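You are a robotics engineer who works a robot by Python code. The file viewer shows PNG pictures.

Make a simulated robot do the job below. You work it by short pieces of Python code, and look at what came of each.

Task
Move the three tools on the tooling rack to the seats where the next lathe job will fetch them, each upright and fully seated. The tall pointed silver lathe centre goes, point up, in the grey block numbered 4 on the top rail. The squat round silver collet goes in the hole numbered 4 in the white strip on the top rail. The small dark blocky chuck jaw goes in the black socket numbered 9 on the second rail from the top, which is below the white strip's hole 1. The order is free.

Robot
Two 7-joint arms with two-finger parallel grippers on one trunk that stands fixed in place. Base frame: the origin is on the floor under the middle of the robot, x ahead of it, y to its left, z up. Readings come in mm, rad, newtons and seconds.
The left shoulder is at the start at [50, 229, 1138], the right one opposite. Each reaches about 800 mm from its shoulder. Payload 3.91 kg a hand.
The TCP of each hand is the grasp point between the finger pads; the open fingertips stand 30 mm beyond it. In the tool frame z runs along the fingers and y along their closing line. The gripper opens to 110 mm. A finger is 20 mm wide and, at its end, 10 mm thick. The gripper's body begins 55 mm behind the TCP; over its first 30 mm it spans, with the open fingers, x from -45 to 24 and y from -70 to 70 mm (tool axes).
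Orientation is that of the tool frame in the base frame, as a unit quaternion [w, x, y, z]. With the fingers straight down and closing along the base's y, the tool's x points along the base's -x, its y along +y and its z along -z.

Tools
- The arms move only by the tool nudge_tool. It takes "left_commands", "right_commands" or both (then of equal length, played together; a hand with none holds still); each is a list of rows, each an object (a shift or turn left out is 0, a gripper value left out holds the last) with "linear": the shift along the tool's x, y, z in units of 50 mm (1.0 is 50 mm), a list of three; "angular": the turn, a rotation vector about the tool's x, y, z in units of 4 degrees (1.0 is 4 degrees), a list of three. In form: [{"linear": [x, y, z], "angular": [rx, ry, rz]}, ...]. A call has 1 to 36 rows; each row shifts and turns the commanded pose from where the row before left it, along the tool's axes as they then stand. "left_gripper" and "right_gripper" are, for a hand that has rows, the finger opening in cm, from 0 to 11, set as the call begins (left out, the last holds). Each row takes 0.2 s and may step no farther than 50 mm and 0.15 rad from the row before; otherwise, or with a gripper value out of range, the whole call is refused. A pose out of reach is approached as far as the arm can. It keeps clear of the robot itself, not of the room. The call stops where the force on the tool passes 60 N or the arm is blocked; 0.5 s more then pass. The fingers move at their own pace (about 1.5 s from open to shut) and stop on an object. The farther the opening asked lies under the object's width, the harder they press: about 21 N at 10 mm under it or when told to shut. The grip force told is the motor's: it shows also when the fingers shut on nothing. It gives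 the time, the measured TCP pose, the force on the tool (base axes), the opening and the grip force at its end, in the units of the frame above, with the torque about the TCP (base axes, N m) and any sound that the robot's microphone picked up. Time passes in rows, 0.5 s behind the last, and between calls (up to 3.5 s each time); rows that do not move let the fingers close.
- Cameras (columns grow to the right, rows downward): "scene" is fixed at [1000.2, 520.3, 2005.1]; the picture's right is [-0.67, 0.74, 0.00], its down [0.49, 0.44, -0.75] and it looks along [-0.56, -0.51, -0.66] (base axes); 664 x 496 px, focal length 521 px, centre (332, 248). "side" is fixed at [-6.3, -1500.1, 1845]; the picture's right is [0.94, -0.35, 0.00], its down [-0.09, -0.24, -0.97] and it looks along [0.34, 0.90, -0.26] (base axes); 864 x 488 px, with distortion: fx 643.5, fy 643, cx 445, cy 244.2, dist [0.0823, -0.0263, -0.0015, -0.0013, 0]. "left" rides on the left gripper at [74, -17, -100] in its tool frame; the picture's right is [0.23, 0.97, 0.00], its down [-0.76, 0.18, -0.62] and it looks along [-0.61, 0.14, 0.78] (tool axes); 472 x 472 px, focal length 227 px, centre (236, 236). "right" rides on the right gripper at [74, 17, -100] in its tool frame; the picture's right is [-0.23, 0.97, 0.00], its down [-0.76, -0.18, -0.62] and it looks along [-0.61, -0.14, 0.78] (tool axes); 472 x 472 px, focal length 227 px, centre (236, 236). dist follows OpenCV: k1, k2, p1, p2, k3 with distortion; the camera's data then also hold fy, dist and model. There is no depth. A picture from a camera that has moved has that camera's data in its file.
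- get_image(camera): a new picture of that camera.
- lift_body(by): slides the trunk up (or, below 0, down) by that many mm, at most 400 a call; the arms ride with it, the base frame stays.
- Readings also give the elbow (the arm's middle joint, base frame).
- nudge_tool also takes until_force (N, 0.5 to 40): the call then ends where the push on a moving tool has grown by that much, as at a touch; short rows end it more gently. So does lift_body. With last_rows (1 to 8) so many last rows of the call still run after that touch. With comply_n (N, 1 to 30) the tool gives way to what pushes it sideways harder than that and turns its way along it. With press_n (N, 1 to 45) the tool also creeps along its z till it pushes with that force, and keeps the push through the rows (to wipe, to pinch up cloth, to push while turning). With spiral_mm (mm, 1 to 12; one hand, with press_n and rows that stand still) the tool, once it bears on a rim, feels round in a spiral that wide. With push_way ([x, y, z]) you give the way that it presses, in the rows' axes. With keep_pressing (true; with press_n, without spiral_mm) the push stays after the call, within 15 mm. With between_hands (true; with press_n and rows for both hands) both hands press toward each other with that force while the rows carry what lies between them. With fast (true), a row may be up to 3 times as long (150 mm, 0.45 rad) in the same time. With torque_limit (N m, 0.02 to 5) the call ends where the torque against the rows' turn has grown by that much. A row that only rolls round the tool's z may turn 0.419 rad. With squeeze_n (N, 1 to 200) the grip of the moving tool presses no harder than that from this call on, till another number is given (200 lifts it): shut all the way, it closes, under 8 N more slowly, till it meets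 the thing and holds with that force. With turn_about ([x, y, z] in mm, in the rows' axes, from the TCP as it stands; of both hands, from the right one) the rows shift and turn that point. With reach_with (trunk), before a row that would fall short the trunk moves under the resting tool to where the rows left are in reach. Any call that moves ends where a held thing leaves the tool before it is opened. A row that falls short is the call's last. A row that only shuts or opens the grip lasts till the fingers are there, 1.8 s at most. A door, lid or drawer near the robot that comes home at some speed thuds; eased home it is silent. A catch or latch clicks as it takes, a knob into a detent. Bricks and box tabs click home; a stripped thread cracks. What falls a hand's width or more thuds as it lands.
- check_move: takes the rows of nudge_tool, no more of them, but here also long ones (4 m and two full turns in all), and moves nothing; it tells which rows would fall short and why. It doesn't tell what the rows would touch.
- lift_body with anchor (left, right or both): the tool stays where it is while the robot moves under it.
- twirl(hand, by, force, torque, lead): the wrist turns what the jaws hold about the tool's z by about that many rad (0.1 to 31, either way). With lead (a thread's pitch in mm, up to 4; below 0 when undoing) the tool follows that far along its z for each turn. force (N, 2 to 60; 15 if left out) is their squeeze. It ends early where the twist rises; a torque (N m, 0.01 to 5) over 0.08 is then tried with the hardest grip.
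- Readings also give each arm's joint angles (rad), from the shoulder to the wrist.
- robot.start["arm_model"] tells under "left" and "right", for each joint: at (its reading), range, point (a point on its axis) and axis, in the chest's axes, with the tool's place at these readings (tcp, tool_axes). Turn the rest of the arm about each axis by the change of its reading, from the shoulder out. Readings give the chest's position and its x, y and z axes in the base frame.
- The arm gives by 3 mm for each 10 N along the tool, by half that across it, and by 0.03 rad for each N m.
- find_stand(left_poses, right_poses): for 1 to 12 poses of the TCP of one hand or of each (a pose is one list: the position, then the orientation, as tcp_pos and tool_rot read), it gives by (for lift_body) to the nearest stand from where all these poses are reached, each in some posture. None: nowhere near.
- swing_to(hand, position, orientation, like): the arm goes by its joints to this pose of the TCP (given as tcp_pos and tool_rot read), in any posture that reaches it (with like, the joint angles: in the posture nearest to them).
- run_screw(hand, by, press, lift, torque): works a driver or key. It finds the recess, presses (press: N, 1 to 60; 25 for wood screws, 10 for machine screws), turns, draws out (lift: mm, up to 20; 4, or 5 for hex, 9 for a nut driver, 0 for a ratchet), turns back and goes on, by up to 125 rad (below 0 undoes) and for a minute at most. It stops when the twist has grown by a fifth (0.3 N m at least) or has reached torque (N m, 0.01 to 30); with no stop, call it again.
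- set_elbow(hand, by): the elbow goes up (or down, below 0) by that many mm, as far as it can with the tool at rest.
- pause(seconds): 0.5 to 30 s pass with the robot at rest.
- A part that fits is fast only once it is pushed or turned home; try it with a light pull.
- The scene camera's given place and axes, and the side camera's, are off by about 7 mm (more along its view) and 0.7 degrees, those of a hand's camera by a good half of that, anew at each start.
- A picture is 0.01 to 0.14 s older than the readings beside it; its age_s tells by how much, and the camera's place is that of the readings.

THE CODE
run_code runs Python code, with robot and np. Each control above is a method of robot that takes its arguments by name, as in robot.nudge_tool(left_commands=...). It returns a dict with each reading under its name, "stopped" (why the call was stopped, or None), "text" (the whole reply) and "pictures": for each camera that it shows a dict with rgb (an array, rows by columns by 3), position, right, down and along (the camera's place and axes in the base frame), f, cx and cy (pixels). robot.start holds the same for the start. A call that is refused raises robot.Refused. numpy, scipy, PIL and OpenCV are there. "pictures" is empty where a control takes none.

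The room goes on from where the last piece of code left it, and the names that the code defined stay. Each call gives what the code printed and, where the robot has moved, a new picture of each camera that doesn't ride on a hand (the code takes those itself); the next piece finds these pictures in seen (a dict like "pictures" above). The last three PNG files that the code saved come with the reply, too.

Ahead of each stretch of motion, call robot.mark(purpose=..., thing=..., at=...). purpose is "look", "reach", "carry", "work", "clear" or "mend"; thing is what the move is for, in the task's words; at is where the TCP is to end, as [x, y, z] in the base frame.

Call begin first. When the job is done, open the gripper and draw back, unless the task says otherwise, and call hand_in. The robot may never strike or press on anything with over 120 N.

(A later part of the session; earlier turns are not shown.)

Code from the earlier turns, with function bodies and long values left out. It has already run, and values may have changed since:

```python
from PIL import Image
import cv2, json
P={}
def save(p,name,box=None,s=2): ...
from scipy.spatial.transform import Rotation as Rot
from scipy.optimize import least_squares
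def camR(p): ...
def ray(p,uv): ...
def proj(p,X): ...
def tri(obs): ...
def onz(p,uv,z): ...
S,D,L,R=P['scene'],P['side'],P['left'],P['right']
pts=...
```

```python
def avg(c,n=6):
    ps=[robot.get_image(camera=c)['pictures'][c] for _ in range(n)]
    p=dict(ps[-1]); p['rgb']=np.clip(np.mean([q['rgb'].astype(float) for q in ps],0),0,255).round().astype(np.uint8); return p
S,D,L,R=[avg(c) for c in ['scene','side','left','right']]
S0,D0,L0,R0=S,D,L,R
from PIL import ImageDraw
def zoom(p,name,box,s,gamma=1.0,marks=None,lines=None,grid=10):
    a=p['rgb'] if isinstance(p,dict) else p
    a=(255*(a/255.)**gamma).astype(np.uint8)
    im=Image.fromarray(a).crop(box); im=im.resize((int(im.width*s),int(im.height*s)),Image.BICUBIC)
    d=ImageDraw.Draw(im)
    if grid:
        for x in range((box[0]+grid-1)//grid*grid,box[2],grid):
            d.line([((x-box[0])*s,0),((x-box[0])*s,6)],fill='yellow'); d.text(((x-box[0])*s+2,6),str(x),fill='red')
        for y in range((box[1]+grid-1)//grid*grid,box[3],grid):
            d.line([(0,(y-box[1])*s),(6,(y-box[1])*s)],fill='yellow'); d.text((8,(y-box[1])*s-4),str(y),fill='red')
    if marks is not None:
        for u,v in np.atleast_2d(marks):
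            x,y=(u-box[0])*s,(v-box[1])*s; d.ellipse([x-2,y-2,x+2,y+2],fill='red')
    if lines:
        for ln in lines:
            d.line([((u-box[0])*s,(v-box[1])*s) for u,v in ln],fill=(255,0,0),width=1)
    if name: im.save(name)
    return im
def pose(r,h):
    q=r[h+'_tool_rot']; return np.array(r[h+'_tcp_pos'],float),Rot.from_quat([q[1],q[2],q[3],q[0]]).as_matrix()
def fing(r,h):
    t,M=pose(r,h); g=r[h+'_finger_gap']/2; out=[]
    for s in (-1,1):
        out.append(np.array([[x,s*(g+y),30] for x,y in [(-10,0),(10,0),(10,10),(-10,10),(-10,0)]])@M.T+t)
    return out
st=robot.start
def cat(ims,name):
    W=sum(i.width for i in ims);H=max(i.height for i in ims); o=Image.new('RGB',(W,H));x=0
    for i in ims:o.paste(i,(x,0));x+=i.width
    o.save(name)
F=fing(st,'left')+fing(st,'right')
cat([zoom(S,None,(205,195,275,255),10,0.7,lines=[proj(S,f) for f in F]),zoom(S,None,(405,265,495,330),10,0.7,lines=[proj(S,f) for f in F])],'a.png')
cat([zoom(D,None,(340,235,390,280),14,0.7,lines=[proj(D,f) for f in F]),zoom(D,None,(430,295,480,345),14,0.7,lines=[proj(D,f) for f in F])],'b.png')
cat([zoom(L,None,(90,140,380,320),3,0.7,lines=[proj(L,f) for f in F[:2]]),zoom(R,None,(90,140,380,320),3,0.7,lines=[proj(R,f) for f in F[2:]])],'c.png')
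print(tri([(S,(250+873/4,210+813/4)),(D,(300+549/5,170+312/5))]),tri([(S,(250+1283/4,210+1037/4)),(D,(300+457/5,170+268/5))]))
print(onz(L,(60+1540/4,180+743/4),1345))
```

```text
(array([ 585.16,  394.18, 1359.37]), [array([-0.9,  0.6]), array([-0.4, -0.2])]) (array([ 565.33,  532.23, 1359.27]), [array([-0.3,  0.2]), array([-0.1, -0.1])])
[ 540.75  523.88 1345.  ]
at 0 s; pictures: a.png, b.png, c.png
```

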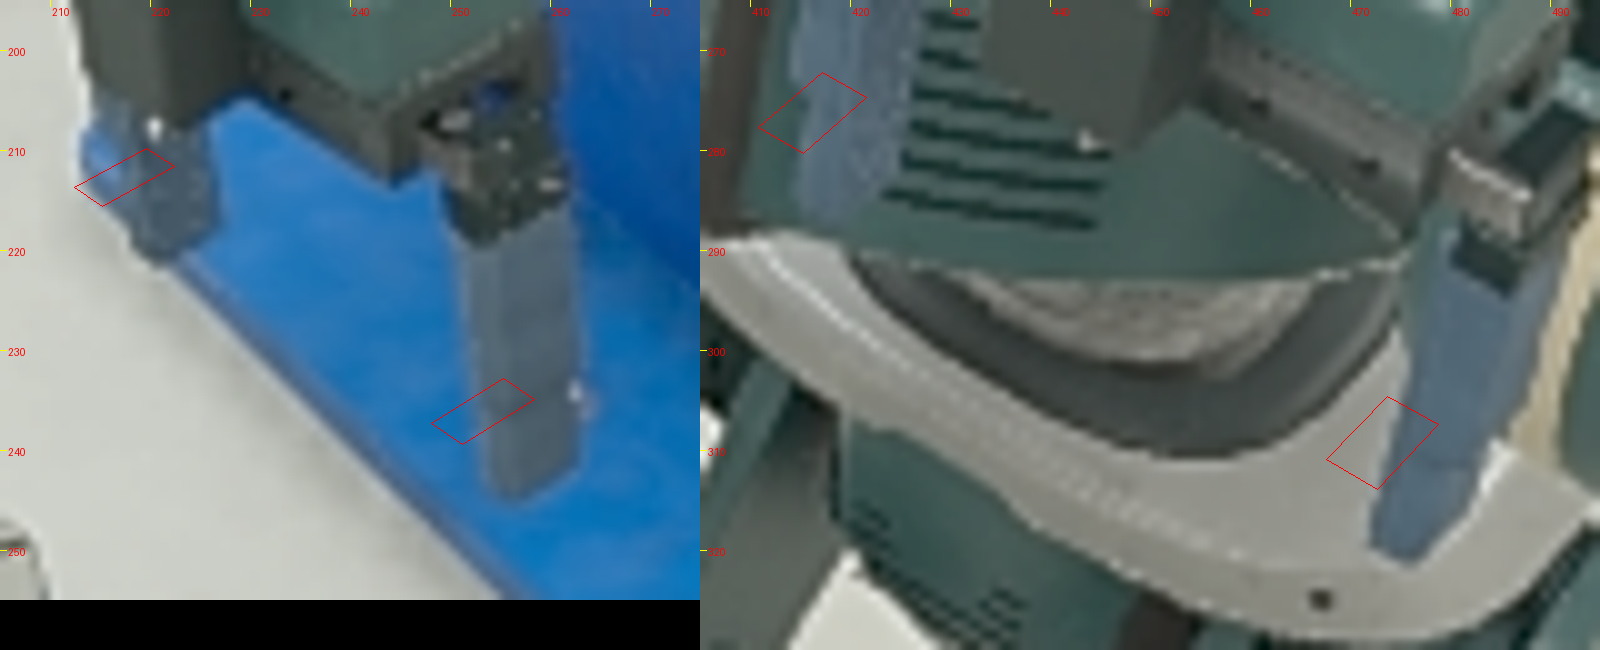

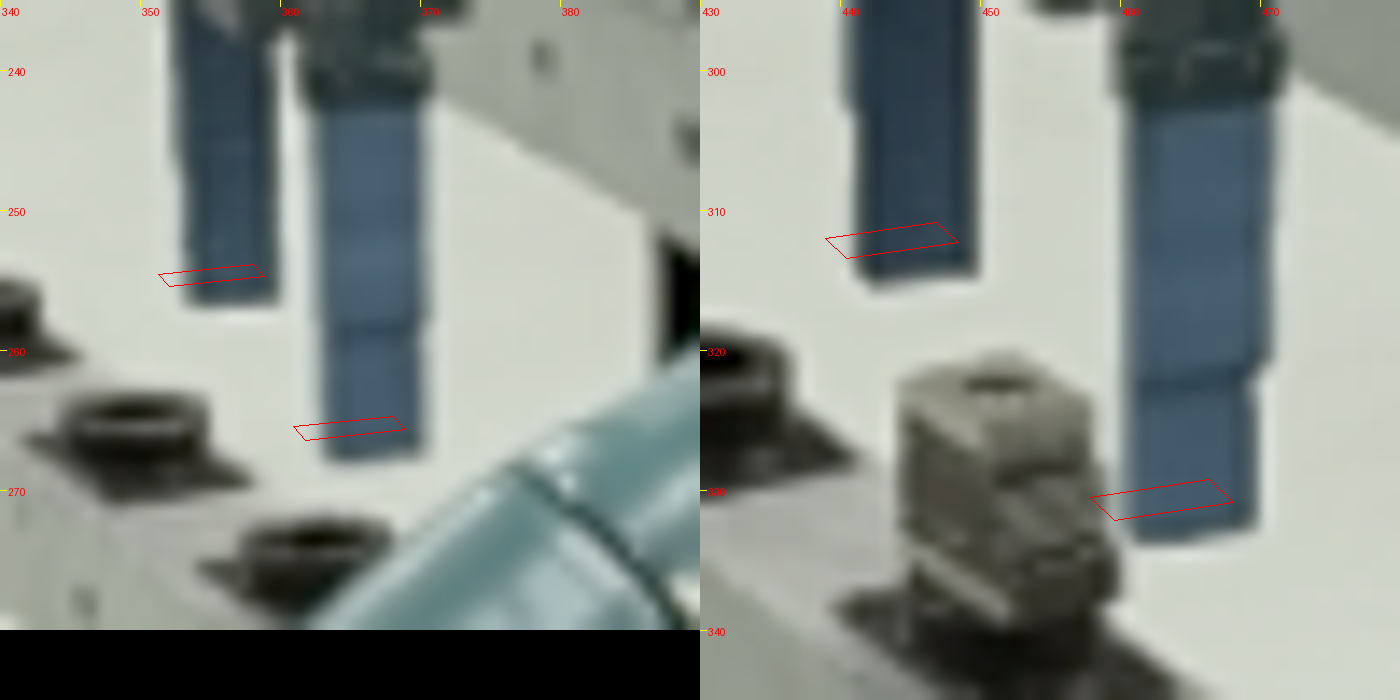

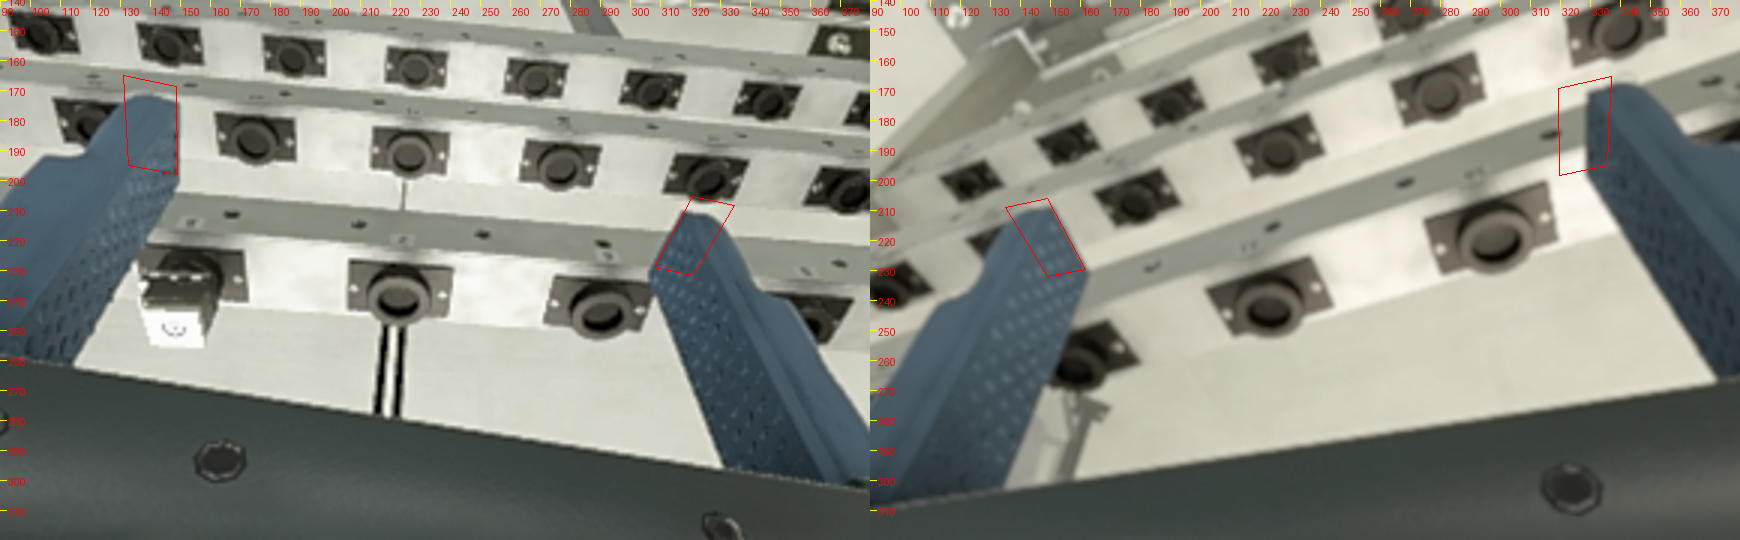

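```python
def cp(x,y,box,s): return (box[0]+x/s,box[1]+y/s)
# parameters: name -> [value, prior, sigma]
PAR={}
def par(n,v,sig=None): PAR[n]=[float(v),float(v),sig]
for c,(sp,sa) in {'scene':(6,0.6),'side':(6,0.6),'left':(3,0.35),'right':(3,0.35)}.items():
    for i in range(3): par(f'{c}_t{i}',0,sp*(1.5 if i==2 else 1)); par(f'{c}_r{i}',0,sa)
par('x0',640);par('yaw',7.7)
par('s9',-11);par('pitch',138);par('z2',1090);par('z3',900);par('z4',720);par('pw',26);par('pl',36);par('sh',17)
par('zs',1340);par('zb',1360);par('ntop',0,3)
for i,y in zip(range(1,9),[-41,-141,-239,-345,-450,-555,-655,-755]): par(f'h{i}',y)
for i,y in zip(range(3,7),[536,397,258,119]): par(f'b{i}',y)
def W(v,n,u,z):
    a=np.radians(v['yaw']); n,u,z=np.broadcast_arrays(n,u,z)
    return np.stack([v['x0']+n*np.cos(a)-u*np.sin(a),n*np.sin(a)+u*np.cos(a),z],-1)
def corr(v,p,c):
    q=dict(p); M=camR(p)
    q['position']=np.array(p['position'])+M@np.array([v[f'{c}_t{i}'] for i in range(3)])
    M=M@Rot.from_rotvec(np.radians([v[f'{c}_r{i}'] for i in range(3)])).as_matrix()
    q['right'],q['down'],q['along']=M.T; return q
VIEW={'S0':(S0,'scene'),'D0':(D0,'side'),'L0':(L0,'left'),'R0':(R0,'right')}
su=lambda v,i: v['s9']+(9-i)*v['pitch']
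def corner(i,sn,s_u,rail=2): return lambda v: W(v,sn*v['pw'],su(v,i)+s_u*v['pl'],v[f'z{rail}'])
OBS=[] # (view, fn, uv, sigma)
A=((0,140),4);B=((250,210),4);C=((400,310),6);E=((90,140),3)
sc={14:(A,[(183,454),(246,496),(303,458)]),13:(A,[(309,537),(378,582),(436,541)]),12:(A,[(447,628),(524,679),(581,633)]),11:(A,[(601,730),(686,784),(742,733)]),
10:(A,[(771,839),(864,900),(920,847),(827,788)]),9:(A,[(960,962),(1064,1031),(1118,972),(1016,905)]),8:(B,[(172,820),(290,898),(340,832)]),7:(B,[(409,976),(542,1064),(589,990),(458,906)])}
for i,(b,l) in sc.items():
    for xy,sg in zip(l,[(1,-1),(1,1),(-1,1),(-1,-1)]): OBS.append(('S0',corner(i,*sg),cp(*xy,*b),.6))
sd={7:[(112,77),(185,124),(249,108)],8:[(238,171),(318,223),(385,204)],9:[(382,276),(468,338),(544,315)],10:[(546,399),(644,470),(724,443)],11:[(736,541),(849,624),(936,594)],12:[(959,707),(1092,806),(1186,769)],13:[(1227,907),(1387,1026)]}
for i,l in sd.items():
    for xy,sg in zip(l,[(-1,1),(-1,-1),(1,-1)]): OBS.append(('D0',corner(i,*sg),cp(*xy,*C),.6))
for vw,off,dd in [('L0',0,{7:[(350,258),(454,266),(452,319),(348,313)],6:[(554,274),None,(644,331),(542,326)],8:[None,(245,249),(249,303),None]}),('R0',870,{11:[(1205,287),(1312,256),(1334,307),(1229,339)],10:[(1423,219),(1549,181),(1558,239),(1438,275)]})]:
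    for i,l in dd.items():
        for xy,sg in zip(l,[(-1,-1),(-1,1),(1,1),(1,-1)]):
            if xy: OBS.append((vw,corner(i,*sg),cp(xy[0]-off,xy[1],*E),.6))
for i in [1,3,4,5,6,7,8]:
    for (p,uv),vw in zip(pts[f'h{i}'],['S0','D0']): OBS.append((vw,lambda v,i=i:W(v,v['ntop'],v[f'h{i}'],v['zs']),uv,.4))
bf=lambda i:(lambda v:W(v,v['ntop'],v[f'b{i}'],v['zb']))
OBS+=[('S0',bf(5),cp(511,613,*B),.4),('S0',bf(4),cp(873,813,*B),.4),('S0',bf(3),cp(1283,1037,*B),.4),('S0',bf(6),cp((155+277)/2,(417+484)/2,*B),.6),
('D0',bf(4),(350+720/12,200+386/12),.4),('D0',bf(3),(350+500/12,200+284/12),.4)]
FO=[]
for vw,f,k,uv in [('S0',F[2],0,(220.7,221.6)),('S0',F[3],3,(256.4,245.4)),('S0',F[0],0,(419.3,287.5)),('S0',F[1],3,(476.6,321.6)),
  ('D0',F[0],3,(369.9,267.4)),('D0',F[1],0,(359.9,256.6)),('D0',F[2],3,(469.8,332.7)),('D0',F[3],0,(449.8,314.7)),('D0',F[3],1,(442.3,315.8))]:
    print(vw,proj(VIEW[vw][0],f[k]),uv); OBS.append((vw,lambda v,X=f[k]:X,uv,.8))
EDG=[] # (view, fn -> Nx3, uv Nx2, normal Nx2, sigma)
def solve(show=True):
    names=list(PAR); x0=np.array([PAR[n][0] for n in names])
    pri=[(i,PAR[n][1],PAR[n][2] or 300.) for i,n in enumerate(names)]
    def res(x):
        v=dict(zip(names,x)); cams={k:corr(v,*VIEW[k]) for k in VIEW}
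        r=[(proj(cams[k],f(v))-uv)/s for k,f,uv,s in OBS]
        r+=[((np.atleast_2d(proj(cams[k],f(v)))-uv)*nn).sum(1)/s for k,f,uv,nn,s in EDG]
        r.append(np.array([(x[i]-m)/s for i,m,s in pri]))
        return np.concatenate(r)
    o=least_squares(res,x0,loss='soft_l1',x_scale='jac')
    sd=np.sqrt(np.diag(np.linalg.inv(o.jac.T@o.jac)))
    for n,x in zip(names,o.x): PAR[n][0]=x
    if show: print('rms',np.sqrt(np.mean(o.fun**2)),len(o.fun)); print('; '.join(f'{n} {x:.2f}±{s:.2f}' for n,x,s in zip(names,o.x,sd)))
    return dict(zip(names,o.x))
V=solve()
def cam(k): return corr(V,*VIEW[k])
def plate(v,i,rail): return np.array([corner(i,*s,rail)(v) for s in [(-1,-1),(-1,1),(1,1),(1,-1),(-1,-1)]])
def allpl(k,rng): return [proj(cam(k),plate(V,i,r)) for i in rng for r in (2,3,4)]
zoom(S0,'a.png',(0,220,480,496),3.5,0.7,lines=allpl('S0',range(5,15)),grid=20)
zoom(L0,'b.png',(0,120,472,280),3.8,0.7,lines=allpl('L0',range(1,13)),grid=20)
zoom(R0,'c.png',(0,40,472,320),3.5,0.7,lines=allpl('R0',range(7,15)),grid=20)
```

```text
S0 [215.28 215.66] (220.7, 221.6)
S0 [251.25 239.4 ] (256.4, 245.4)
S0 [415.35 280.39] (419.3, 287.5)
S0 [472.76 313.9 ] (476.6, 321.6)
D0 [368.97 265.71] (369.9, 267.4)
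D0 [358.87 254.78] (359.9, 256.6)
D0 [468.13 330.9 ] (469.8, 332.7)
D0 [448.43 312.35] (449.8, 314.7)
D0 [440.43 313.46] (442.3, 315.8)
rms 0.7376936494169712 235
scene_t0 -0.06±3.27; scene_r0 0.55±0.23; scene_t1 -3.07±4.19; scene_r1 -0.47±0.18; scene_t2 -3.77±3.01; scene_r2 -0.34±0.14; side_t0 -1.81±4.35; side_r0 0.14±0.14; side_t1 -0.50±3.95; side_r1 -0.04±0.15; side_t2 3.79±5.86; side_r2 0.17±0.22; left_t0 -0.09±2.19; left_r0 0.15±0.29; left_t1 0.21±2.33; left_r1 -0.03±0.25; left_t2 -1.99±2.56; left_r2 -0.13±0.27; right_t0 -2.52±2.58; right_r0 0.08±0.28; right_t1 -0.39±2.13; right_r1 -0.06±0.31; right_t2 3.74±2.85; right_r2 -0.03±0.27; x0 633.90±1.25; yaw 7.96±0.15; s9 -23.67±1.13; pitch 139.00±0.41; z2 1101.18±1.33; z3 900.00±300.00; z4 720.00±300.00; pw 21.38±0.24; pl 35.59±0.25; sh 17.00±300.00; zs 1350.59±1.16; zb 1372.35±1.70; ntop 4.52±1.14; h1 -52.34±1.59; h2 -141.00±300.00; h3 -250.23±1.84; h4 -355.78±2.03; h5 -460.24±2.21; h6 -564.15±2.42; h7 -663.37±2.62; h8 -760.65±2.85; b3 528.31±1.55; b4 390.36±1.32; b5 245.17±1.33; b6 106.48±1.73
at 0 s; pictures: a.png, b.png, c.png
```

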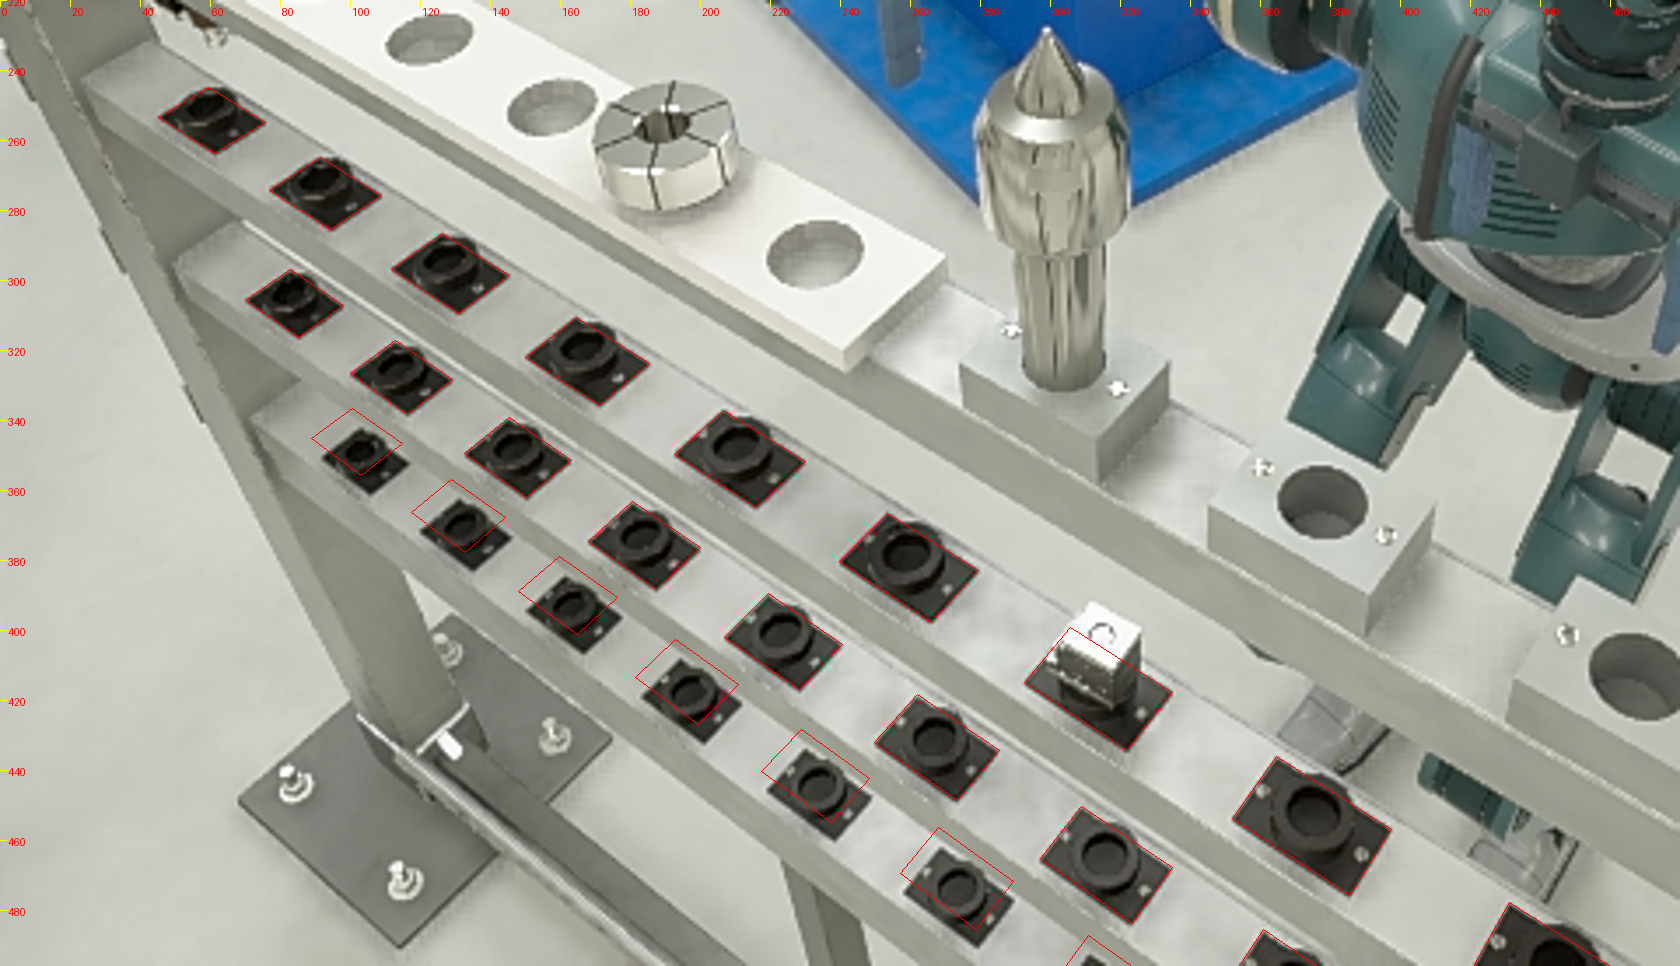

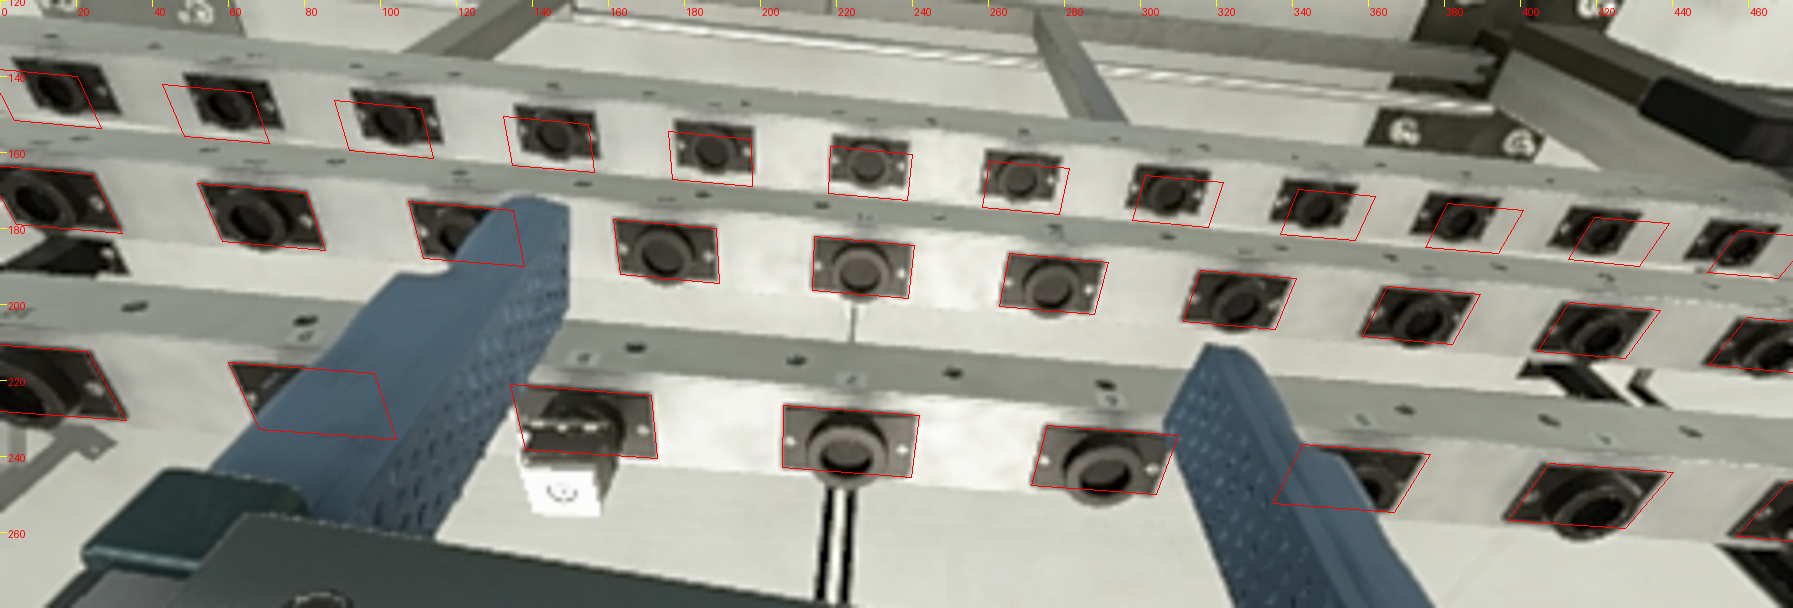

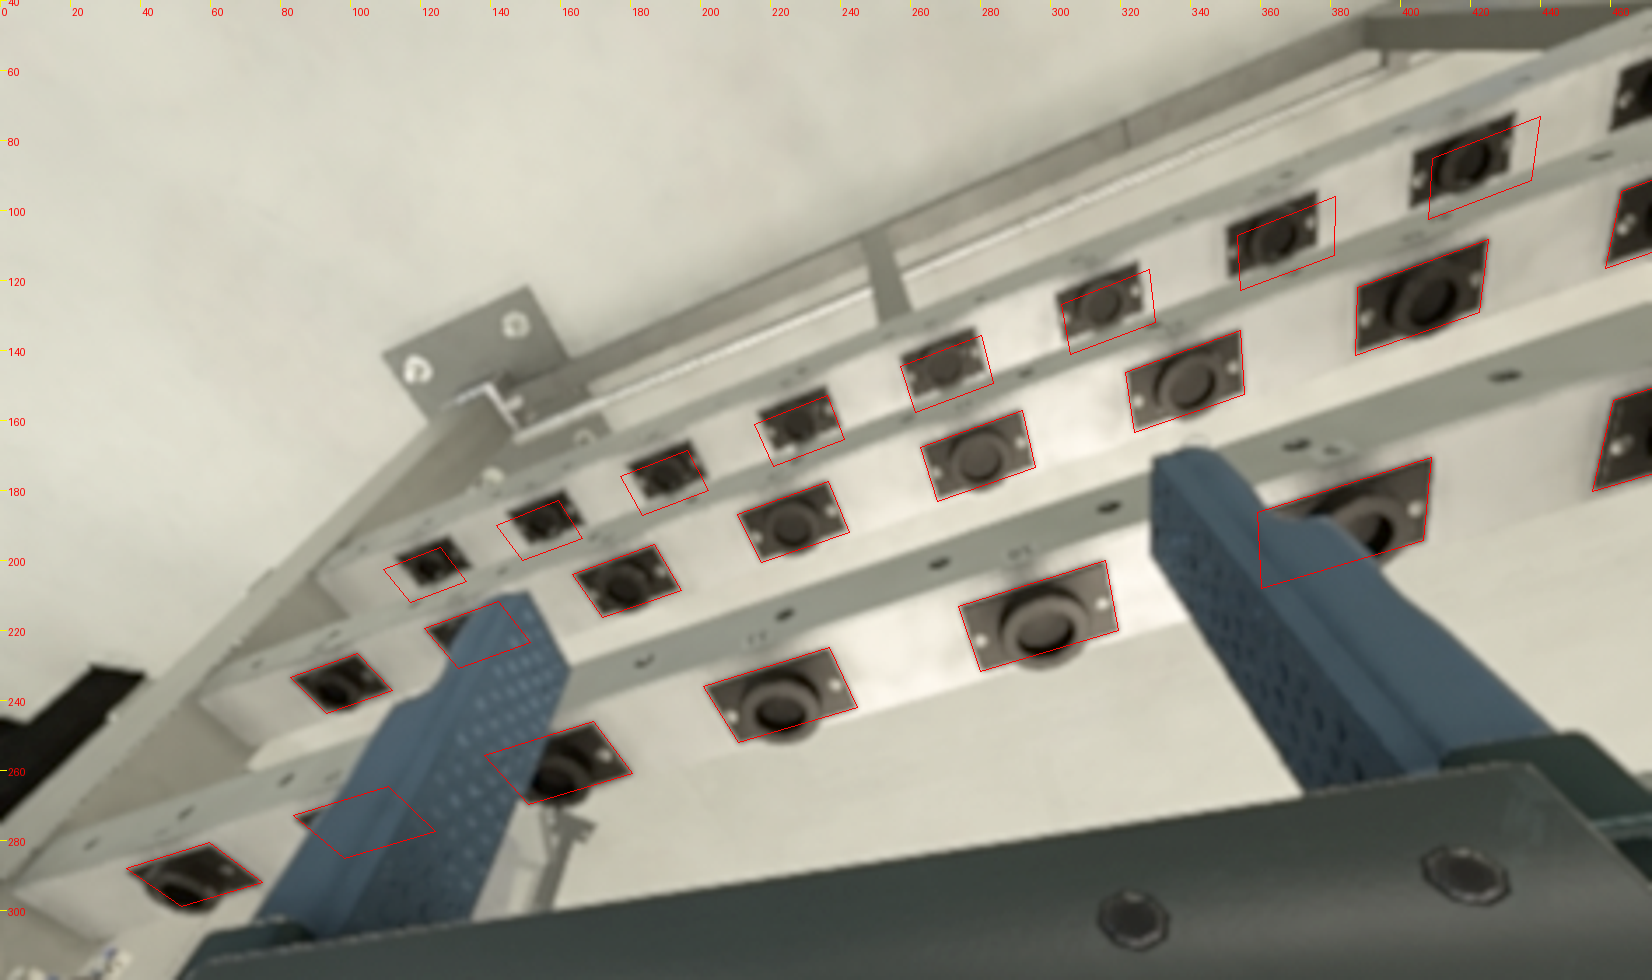

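```python
from scipy.ndimage import map_coordinates, gaussian_filter1d
PAR['z4'][0]=700;V['z4']=700
par('rh',25);par('rb',20);V['rh']=25;V['rb']=20
def edges(k,fn,ts,pol=0,rng=2.0,thr=8,sig=0.6,v=None):
    # fn(v,t)-> Nx3 ; pol: +1 brighter away from centroid
    v=v or V
    c=corr(v,*VIEW[k]); g=VIEW[k][0]['rgb'].astype(float).mean(2); ts=np.array(ts,float)
    uv=np.atleast_2d(proj(c,fn(v,ts))); tg=np.atleast_2d(proj(c,fn(v,ts+1e-3)))-uv
    nn=np.stack([tg[:,1],-tg[:,0]],1); nn/=np.linalg.norm(nn,axis=1)[:,None]
    s=np.arange(-rng-1.5,rng+1.51,0.1); keep=[];out=[]
    for i in range(len(ts)):
        q=uv[i]+s[:,None]*nn[i]
        if q.min()<1 or q[:,0].max()>g.shape[1]-1 or q[:,1].max()>g.shape[0]-1: continue
        pr=map_coordinates(g,[q[:,1]-.5,q[:,0]-.5],order=1)
        d=np.abs(gaussian_filter1d(pr,5,order=1,mode='nearest'))*10
        d[np.abs(s)>rng]=0; j=d.argmax()
        if d[j]<thr or abs(s[j])>rng-0.15: continue
        keep.append(i); out.append(q[j])
    if len(keep)<2: return None
    return (k,lambda v,t=ts[keep]:fn(v,t),np.array(out),nn[keep],sig)
def seg(a,b): return lambda v,t: a(v)[None]*(1-t[:,None])+b(v)[None]*t[:,None]
def circ(cf,rn): return lambda v,t: cf(v)[None]+v[rn]*np.stack([np.cos(t),np.sin(t),0*t],1)
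def add(e):
    if e: EDG.append(e)
hf=lambda i:(lambda v:W(v,v['ntop'],v[f'h{i}'],v['zs']))
EDG.clear()
skip={'L0':{(9,2),(8,2),(5,2),(9,3)},'R0':{(9,2),(12,2),(13,2),(13,3)},'S0':{(8,2)},'D0':{(8,2)}}
for k,sn,rg in [('S0',1,range(6,15)),('L0',-1,range(1,13)),('R0',-1,range(7,15)),('D0',-1,range(6,14))]:
    for i in rg:
        for r in (2,3,4):
            if (i,r) in skip[k]: continue
            add(edges(k,seg(corner(i,sn,-1,r),corner(i,sn,1,r)),[.15,.25,.75,.85],thr=15,sig=.8))
            for s_u in ((-1,) if k=='D0' else (-1,1)):
                add(edges(k,seg(corner(i,sn,s_u,r),corner(i,-sn,s_u,r)),[.25,.4],thr=15,sig=.8))
n0=len(EDG)
T=np.linspace(0,2*np.pi,24,endpoint=False)
for k in ['S0','D0']:
    for i in [1,3,4,5,6,7,8]: add(edges(k,circ(hf(i),'rh'),T))
for i in [3,4,5]: add(edges('S0',circ(bf(i),'rb'),T,rng=3))
V=solve()
zoom(S0,'a.png',(90,200,340,370),6,0.8,marks=np.vstack([e[2] for e in EDG if e[0]=='S0']),lines=[proj(cam('S0'),circ(hf(i),'rh')(V,np.linspace(0,6.29,40))) for i in (1,3,4)])
zoom(S0,'b.png',(260,290,620,496),4.5,0.8,marks=np.vstack([e[2] for e in EDG if e[0]=='S0']),lines=[proj(cam('S0'),circ(bf(i),'rb')(V,np.linspace(0,6.29,40))) for i in (3,4,5,6)])
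cat([zoom(S0,None,(265,220,340,365),7,0.9),zoom(S0,None,(285,380,345,440),10,0.6),zoom(D0,None,(485,260,530,295),12,0.9)],'c.png')
```

```text
rms 0.46848289216287425 1190
scene_t0 0.05±2.16; scene_r0 0.64±0.07; scene_t1 -1.32±1.42; scene_r1 -0.49±0.11; scene_t2 -4.20±2.78; scene_r2 -0.40±0.09; side_t0 -3.73±3.74; side_r0 0.14±0.08; side_t1 -0.74±2.29; side_r1 0.02±0.13; side_t2 3.60±5.17; side_r2 0.03±0.10; left_t0 -0.90±1.21; left_r0 0.02±0.09; left_t1 -0.08±1.38; left_r1 0.15±0.10; left_t2 -4.15±1.21; left_r2 -0.20±0.11; right_t0 -2.27±1.49; right_r0 0.01±0.09; right_t1 -0.97±1.18; right_r1 -0.09±0.11; right_t2 4.22±1.12; right_r2 0.11±0.11; x0 634.23±0.93; yaw 7.95±0.13; s9 -23.44±1.06; pitch 139.06±0.38; z2 1100.94±1.09; z3 898.55±1.57; z4 692.43±2.14; pw 21.63±0.21; pl 35.81±0.16; sh 17.00±300.00; zs 1350.63±0.81; zb 1373.76±0.95; ntop 5.17±0.46; h1 -51.06±1.18; h2 -141.00±300.00; h3 -249.22±1.48; h4 -354.44±1.69; h5 -459.14±1.90; h6 -563.36±2.14; h7 -662.32±2.37; h8 -760.86±2.61; b3 528.30±1.45; b4 390.82±1.20; b5 246.41±1.07; b6 107.54±1.52; rh 23.96±0.12; rb 19.26±0.12
at 0 s; pictures: a.png, b.png, c.png
```

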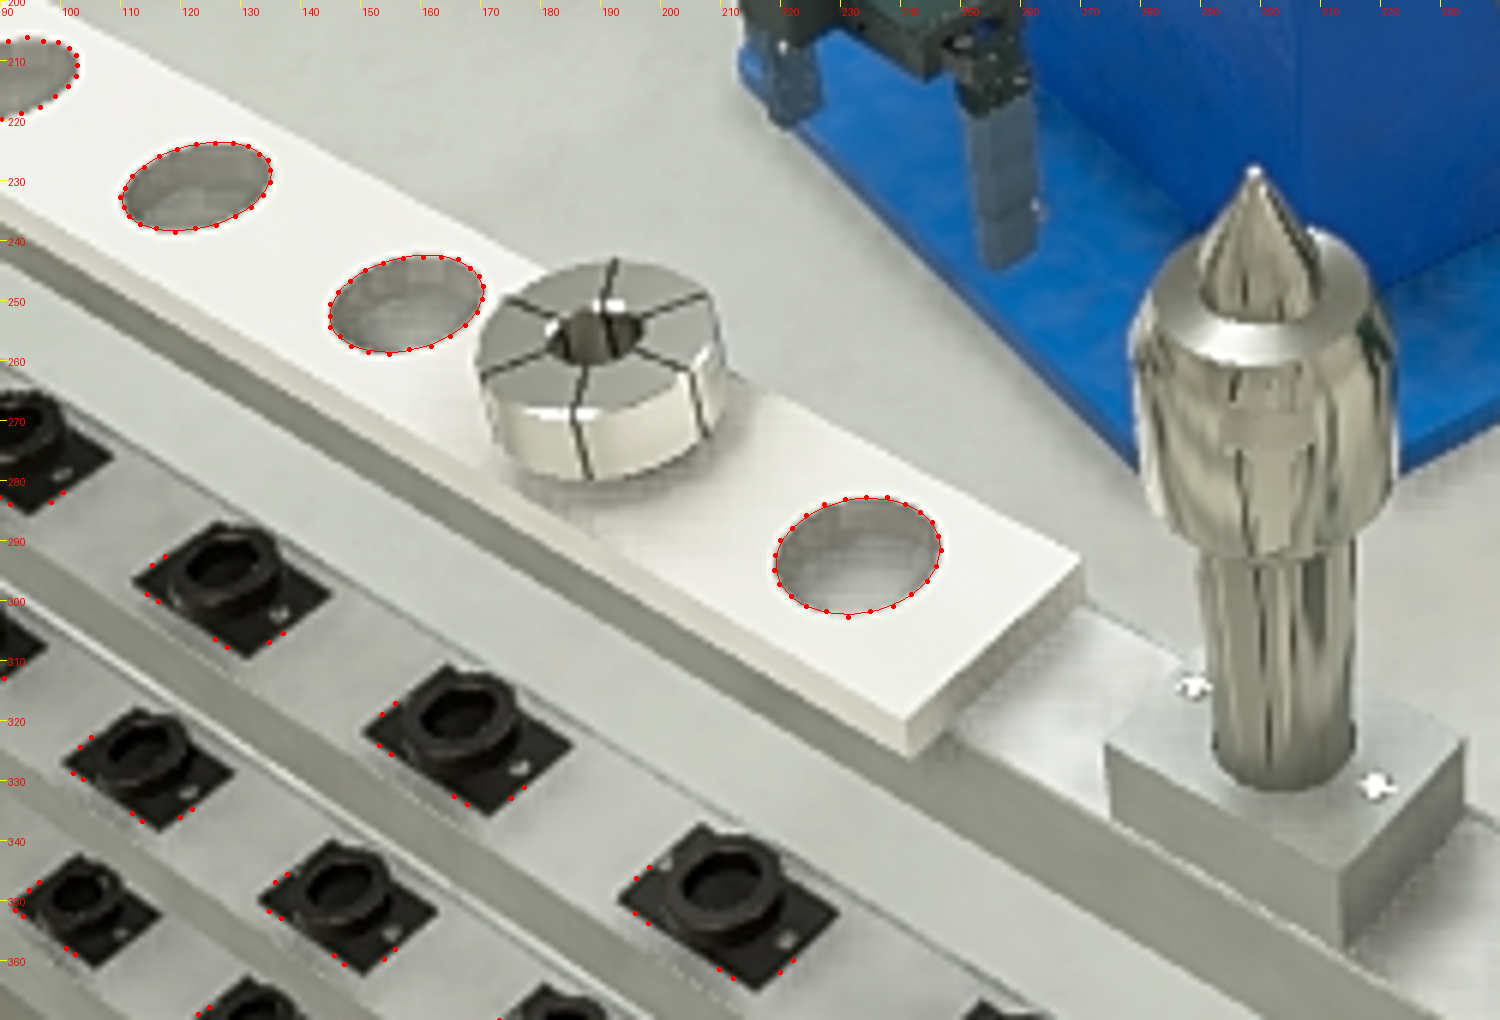

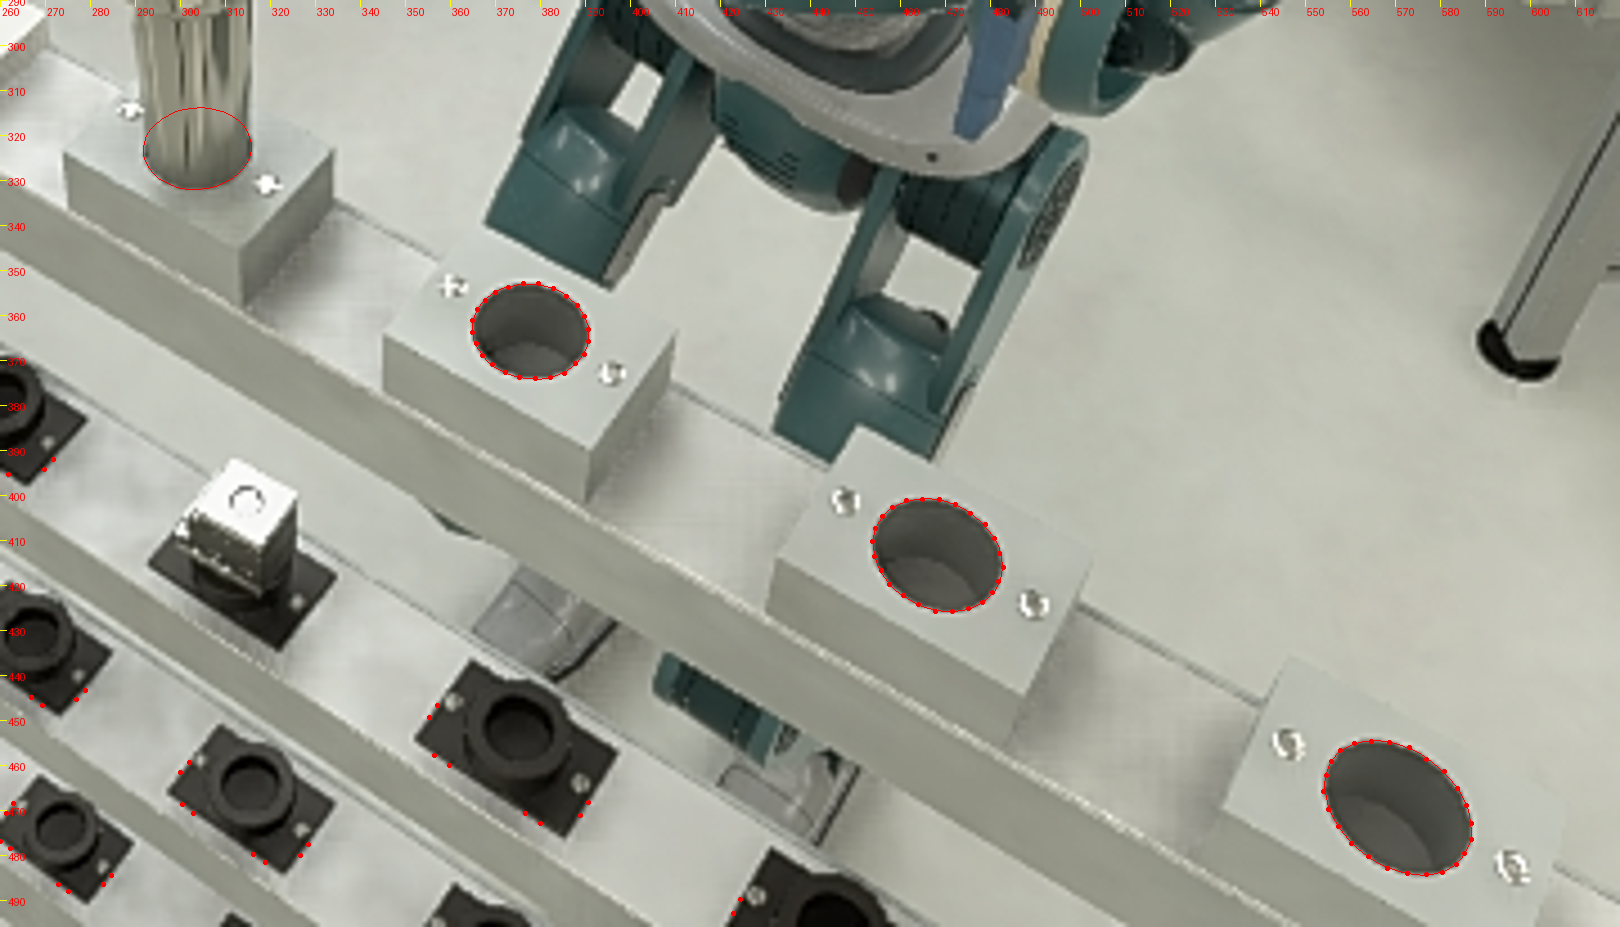

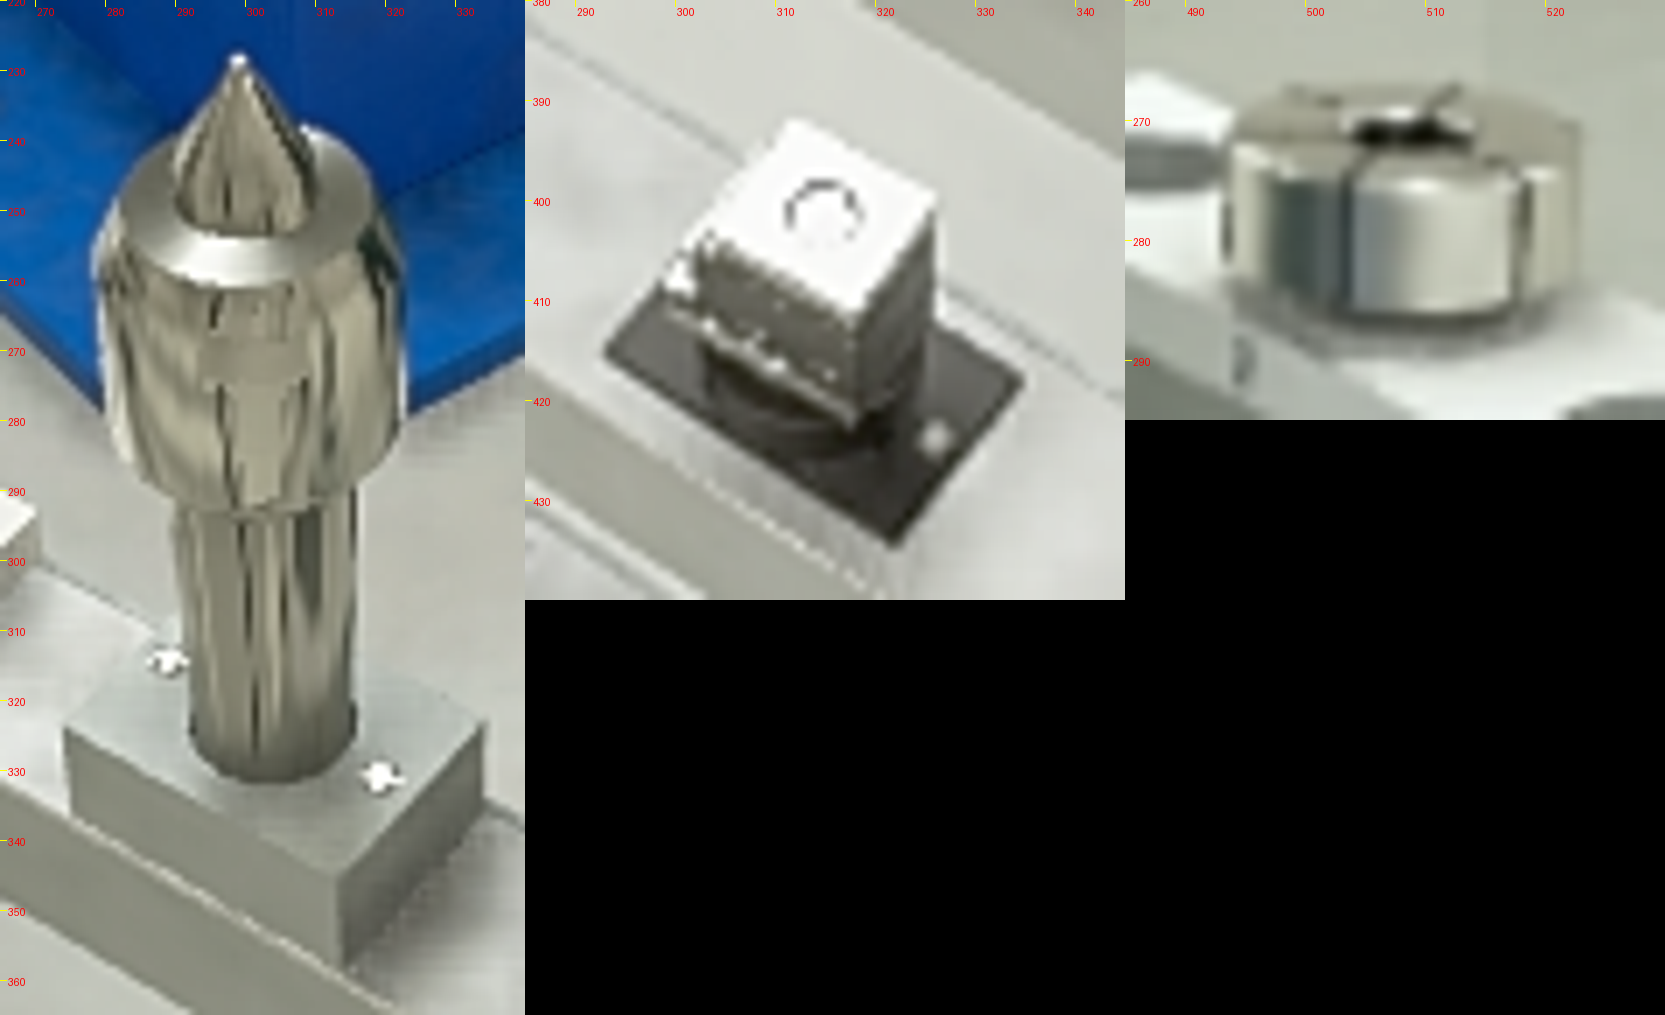

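```python
def toR(X,v=None):
    v=v or V; a=np.radians(v['yaw']); X=np.array(X,float); dx=X[...,0]-v['x0']; y=X[...,1]
    return np.stack([dx*np.cos(a)+y*np.sin(a),-dx*np.sin(a)+y*np.cos(a),X[...,2]],-1)
cS,cD,cL,cR=[cam(k) for k in ['S0','D0','L0','R0']]
def T3(*o): X,e=tri(o); return toR(X),e
print('collet top',T3((cS,(189.3,255.8)),(cD,(508.4,270.9))))
print('tip',T3((cS,(299,228.3)),(cD,(454.6,183.8))))
print('jaw screw',T3((cS,(314.9,401.3)),(cD,(451.3,322.3)),(cL,(148,249.2))))
zj=T3((cS,(314.9,401.3)),(cD,(451.3,322.3)),(cL,(148,249.2)))[0][2]
print('jaw top corners S',[toR(onz(cS,uv,zj)) for uv in [(311.6,391.5),(326.3,399.3),(318.3,411),(303.5,402.8)]])
print('jaw top corners L',[toR(onz(cL,uv,zj)) for uv in [(137,242.6),(156.8,243.6),(158,255.8),(139.8,254.7)]])
def zof(c,uv,X):
    o,d=ray(c,uv); t=((X[:2]-o[:2])@d[:2])/(d[:2]@d[:2]); return o[2]+t*d[2]
print('jaw bottom',zof(cS,(317.8,423),onz(cS,(318.3,411),zj)))
print('block bottom',zof(cS,(313.7,358.3),onz(cS,(313.2,345),V['zb'])),toR(onz(cS,(313.2,345),V['zb'])),toR(onz(cS,(334.3,323),V['zb'])),toR(onz(cS,(273.8,323.5),V['zb'])))
print('strip bottom',zof(cS,(241.7,326.5),onz(cS,(240.8,320),V['zs'])),toR(onz(cS,(240.8,320),V['zs'])),toR(onz(cS,(270.3,292.8),V['zs'])))
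print('s7 top',T3((cS,cp(500,966,*B)),(cD,(300+649/5,170+753/5)),(cL,(222.5,239.5))))
def ring(n,u,z,r,v=None): t=np.linspace(0,2*np.pi,60); return W(v or V,n+r*np.cos(t),u+r*np.sin(t),z)
cc=T3((cS,(189.3,255.8)),(cD,(508.4,270.9)))[0]
rg=[ring(cc[0],cc[1],cc[2],35.5),ring(cc[0],cc[1],cc[2]-27,35.5)]
rl=[ring(V['ntop'],V['b6'],z,r) for z,r in [(1374,17.5),(1460,30),(1505,30),(1522,24),(1530,13)]]
rs=[ring(0,su(V,i),1117,r) for i in (7,9) for r in (15,21)]+[ring(V['ntop'],V['b4'],1336,19.3),ring(V['ntop'],V['h1'],1333,24)]
cat([zoom(S0,None,(265,220,340,365),7,0.9,lines=[proj(cS,r) for r in rl]),zoom(S0,None,(160,235,220,290),10,0.9,lines=[proj(cS,r) for r in rg]),zoom(D0,None,(485,260,530,295),12,0.9,lines=[proj(cD,r) for r in rg])],'a.png')
zoom(S0,'b.png',(210,275,500,480),6,0.5,lines=[proj(cS,r) for r in rs])
# top rail end
zoom(D0,'c.png',(620,350,864,488),6,0.8,lines=[proj(cD,W(V,n,np.linspace(-980,-400,20),z)) for n,z in [(-25,1335),(-25,1275),(35,1335)]])
```

```text
collet top (array([   5.78, -153.11, 1385.77]), [array([-0.3,  0.1]), array([-0.2, -0. ])])
tip (array([   0.5 ,  103.75, 1562.46]), [array([-0.1,  0. ]), array([-0., -0.])])
jaw screw (array([  -0.05,  119.95, 1157.63]), [array([ 0. , -0.2]), array([-0.2,  0.3]), array([0.1, 0.6])])
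jaw top corners S [array([ -13.25,  102.32, 1157.63]), array([ -15.45,  135.13, 1157.63]), array([  13.16,  137.48, 1157.63]), array([  15.12,  104.67, 1157.63])]
jaw top corners L [array([ -15.69,  102.86, 1157.63]), array([ -16.72,  137.62, 1157.63]), array([  13.39,  136.21, 1157.63]), array([  13.82,  102.87, 1157.63])]
jaw bottom 1117.055203133471
block bottom 1340.8759187480287 [  32.62  146.66 1373.76] [ -22.72  147.7  1373.76] [  33.96   68.86 1373.76]
strip bottom 1334.3074671201762 [  45.13    4.2  1350.63] [ -32.11    3.27 1350.63]
s7 top (array([  -0.73,  254.02, 1115.97]), [array([ 0.1, -0.4]), array([-0.2,  0.5]), array([0.2, 0.9])])
at 0 s; pictures: a.png, b.png, c.png
```

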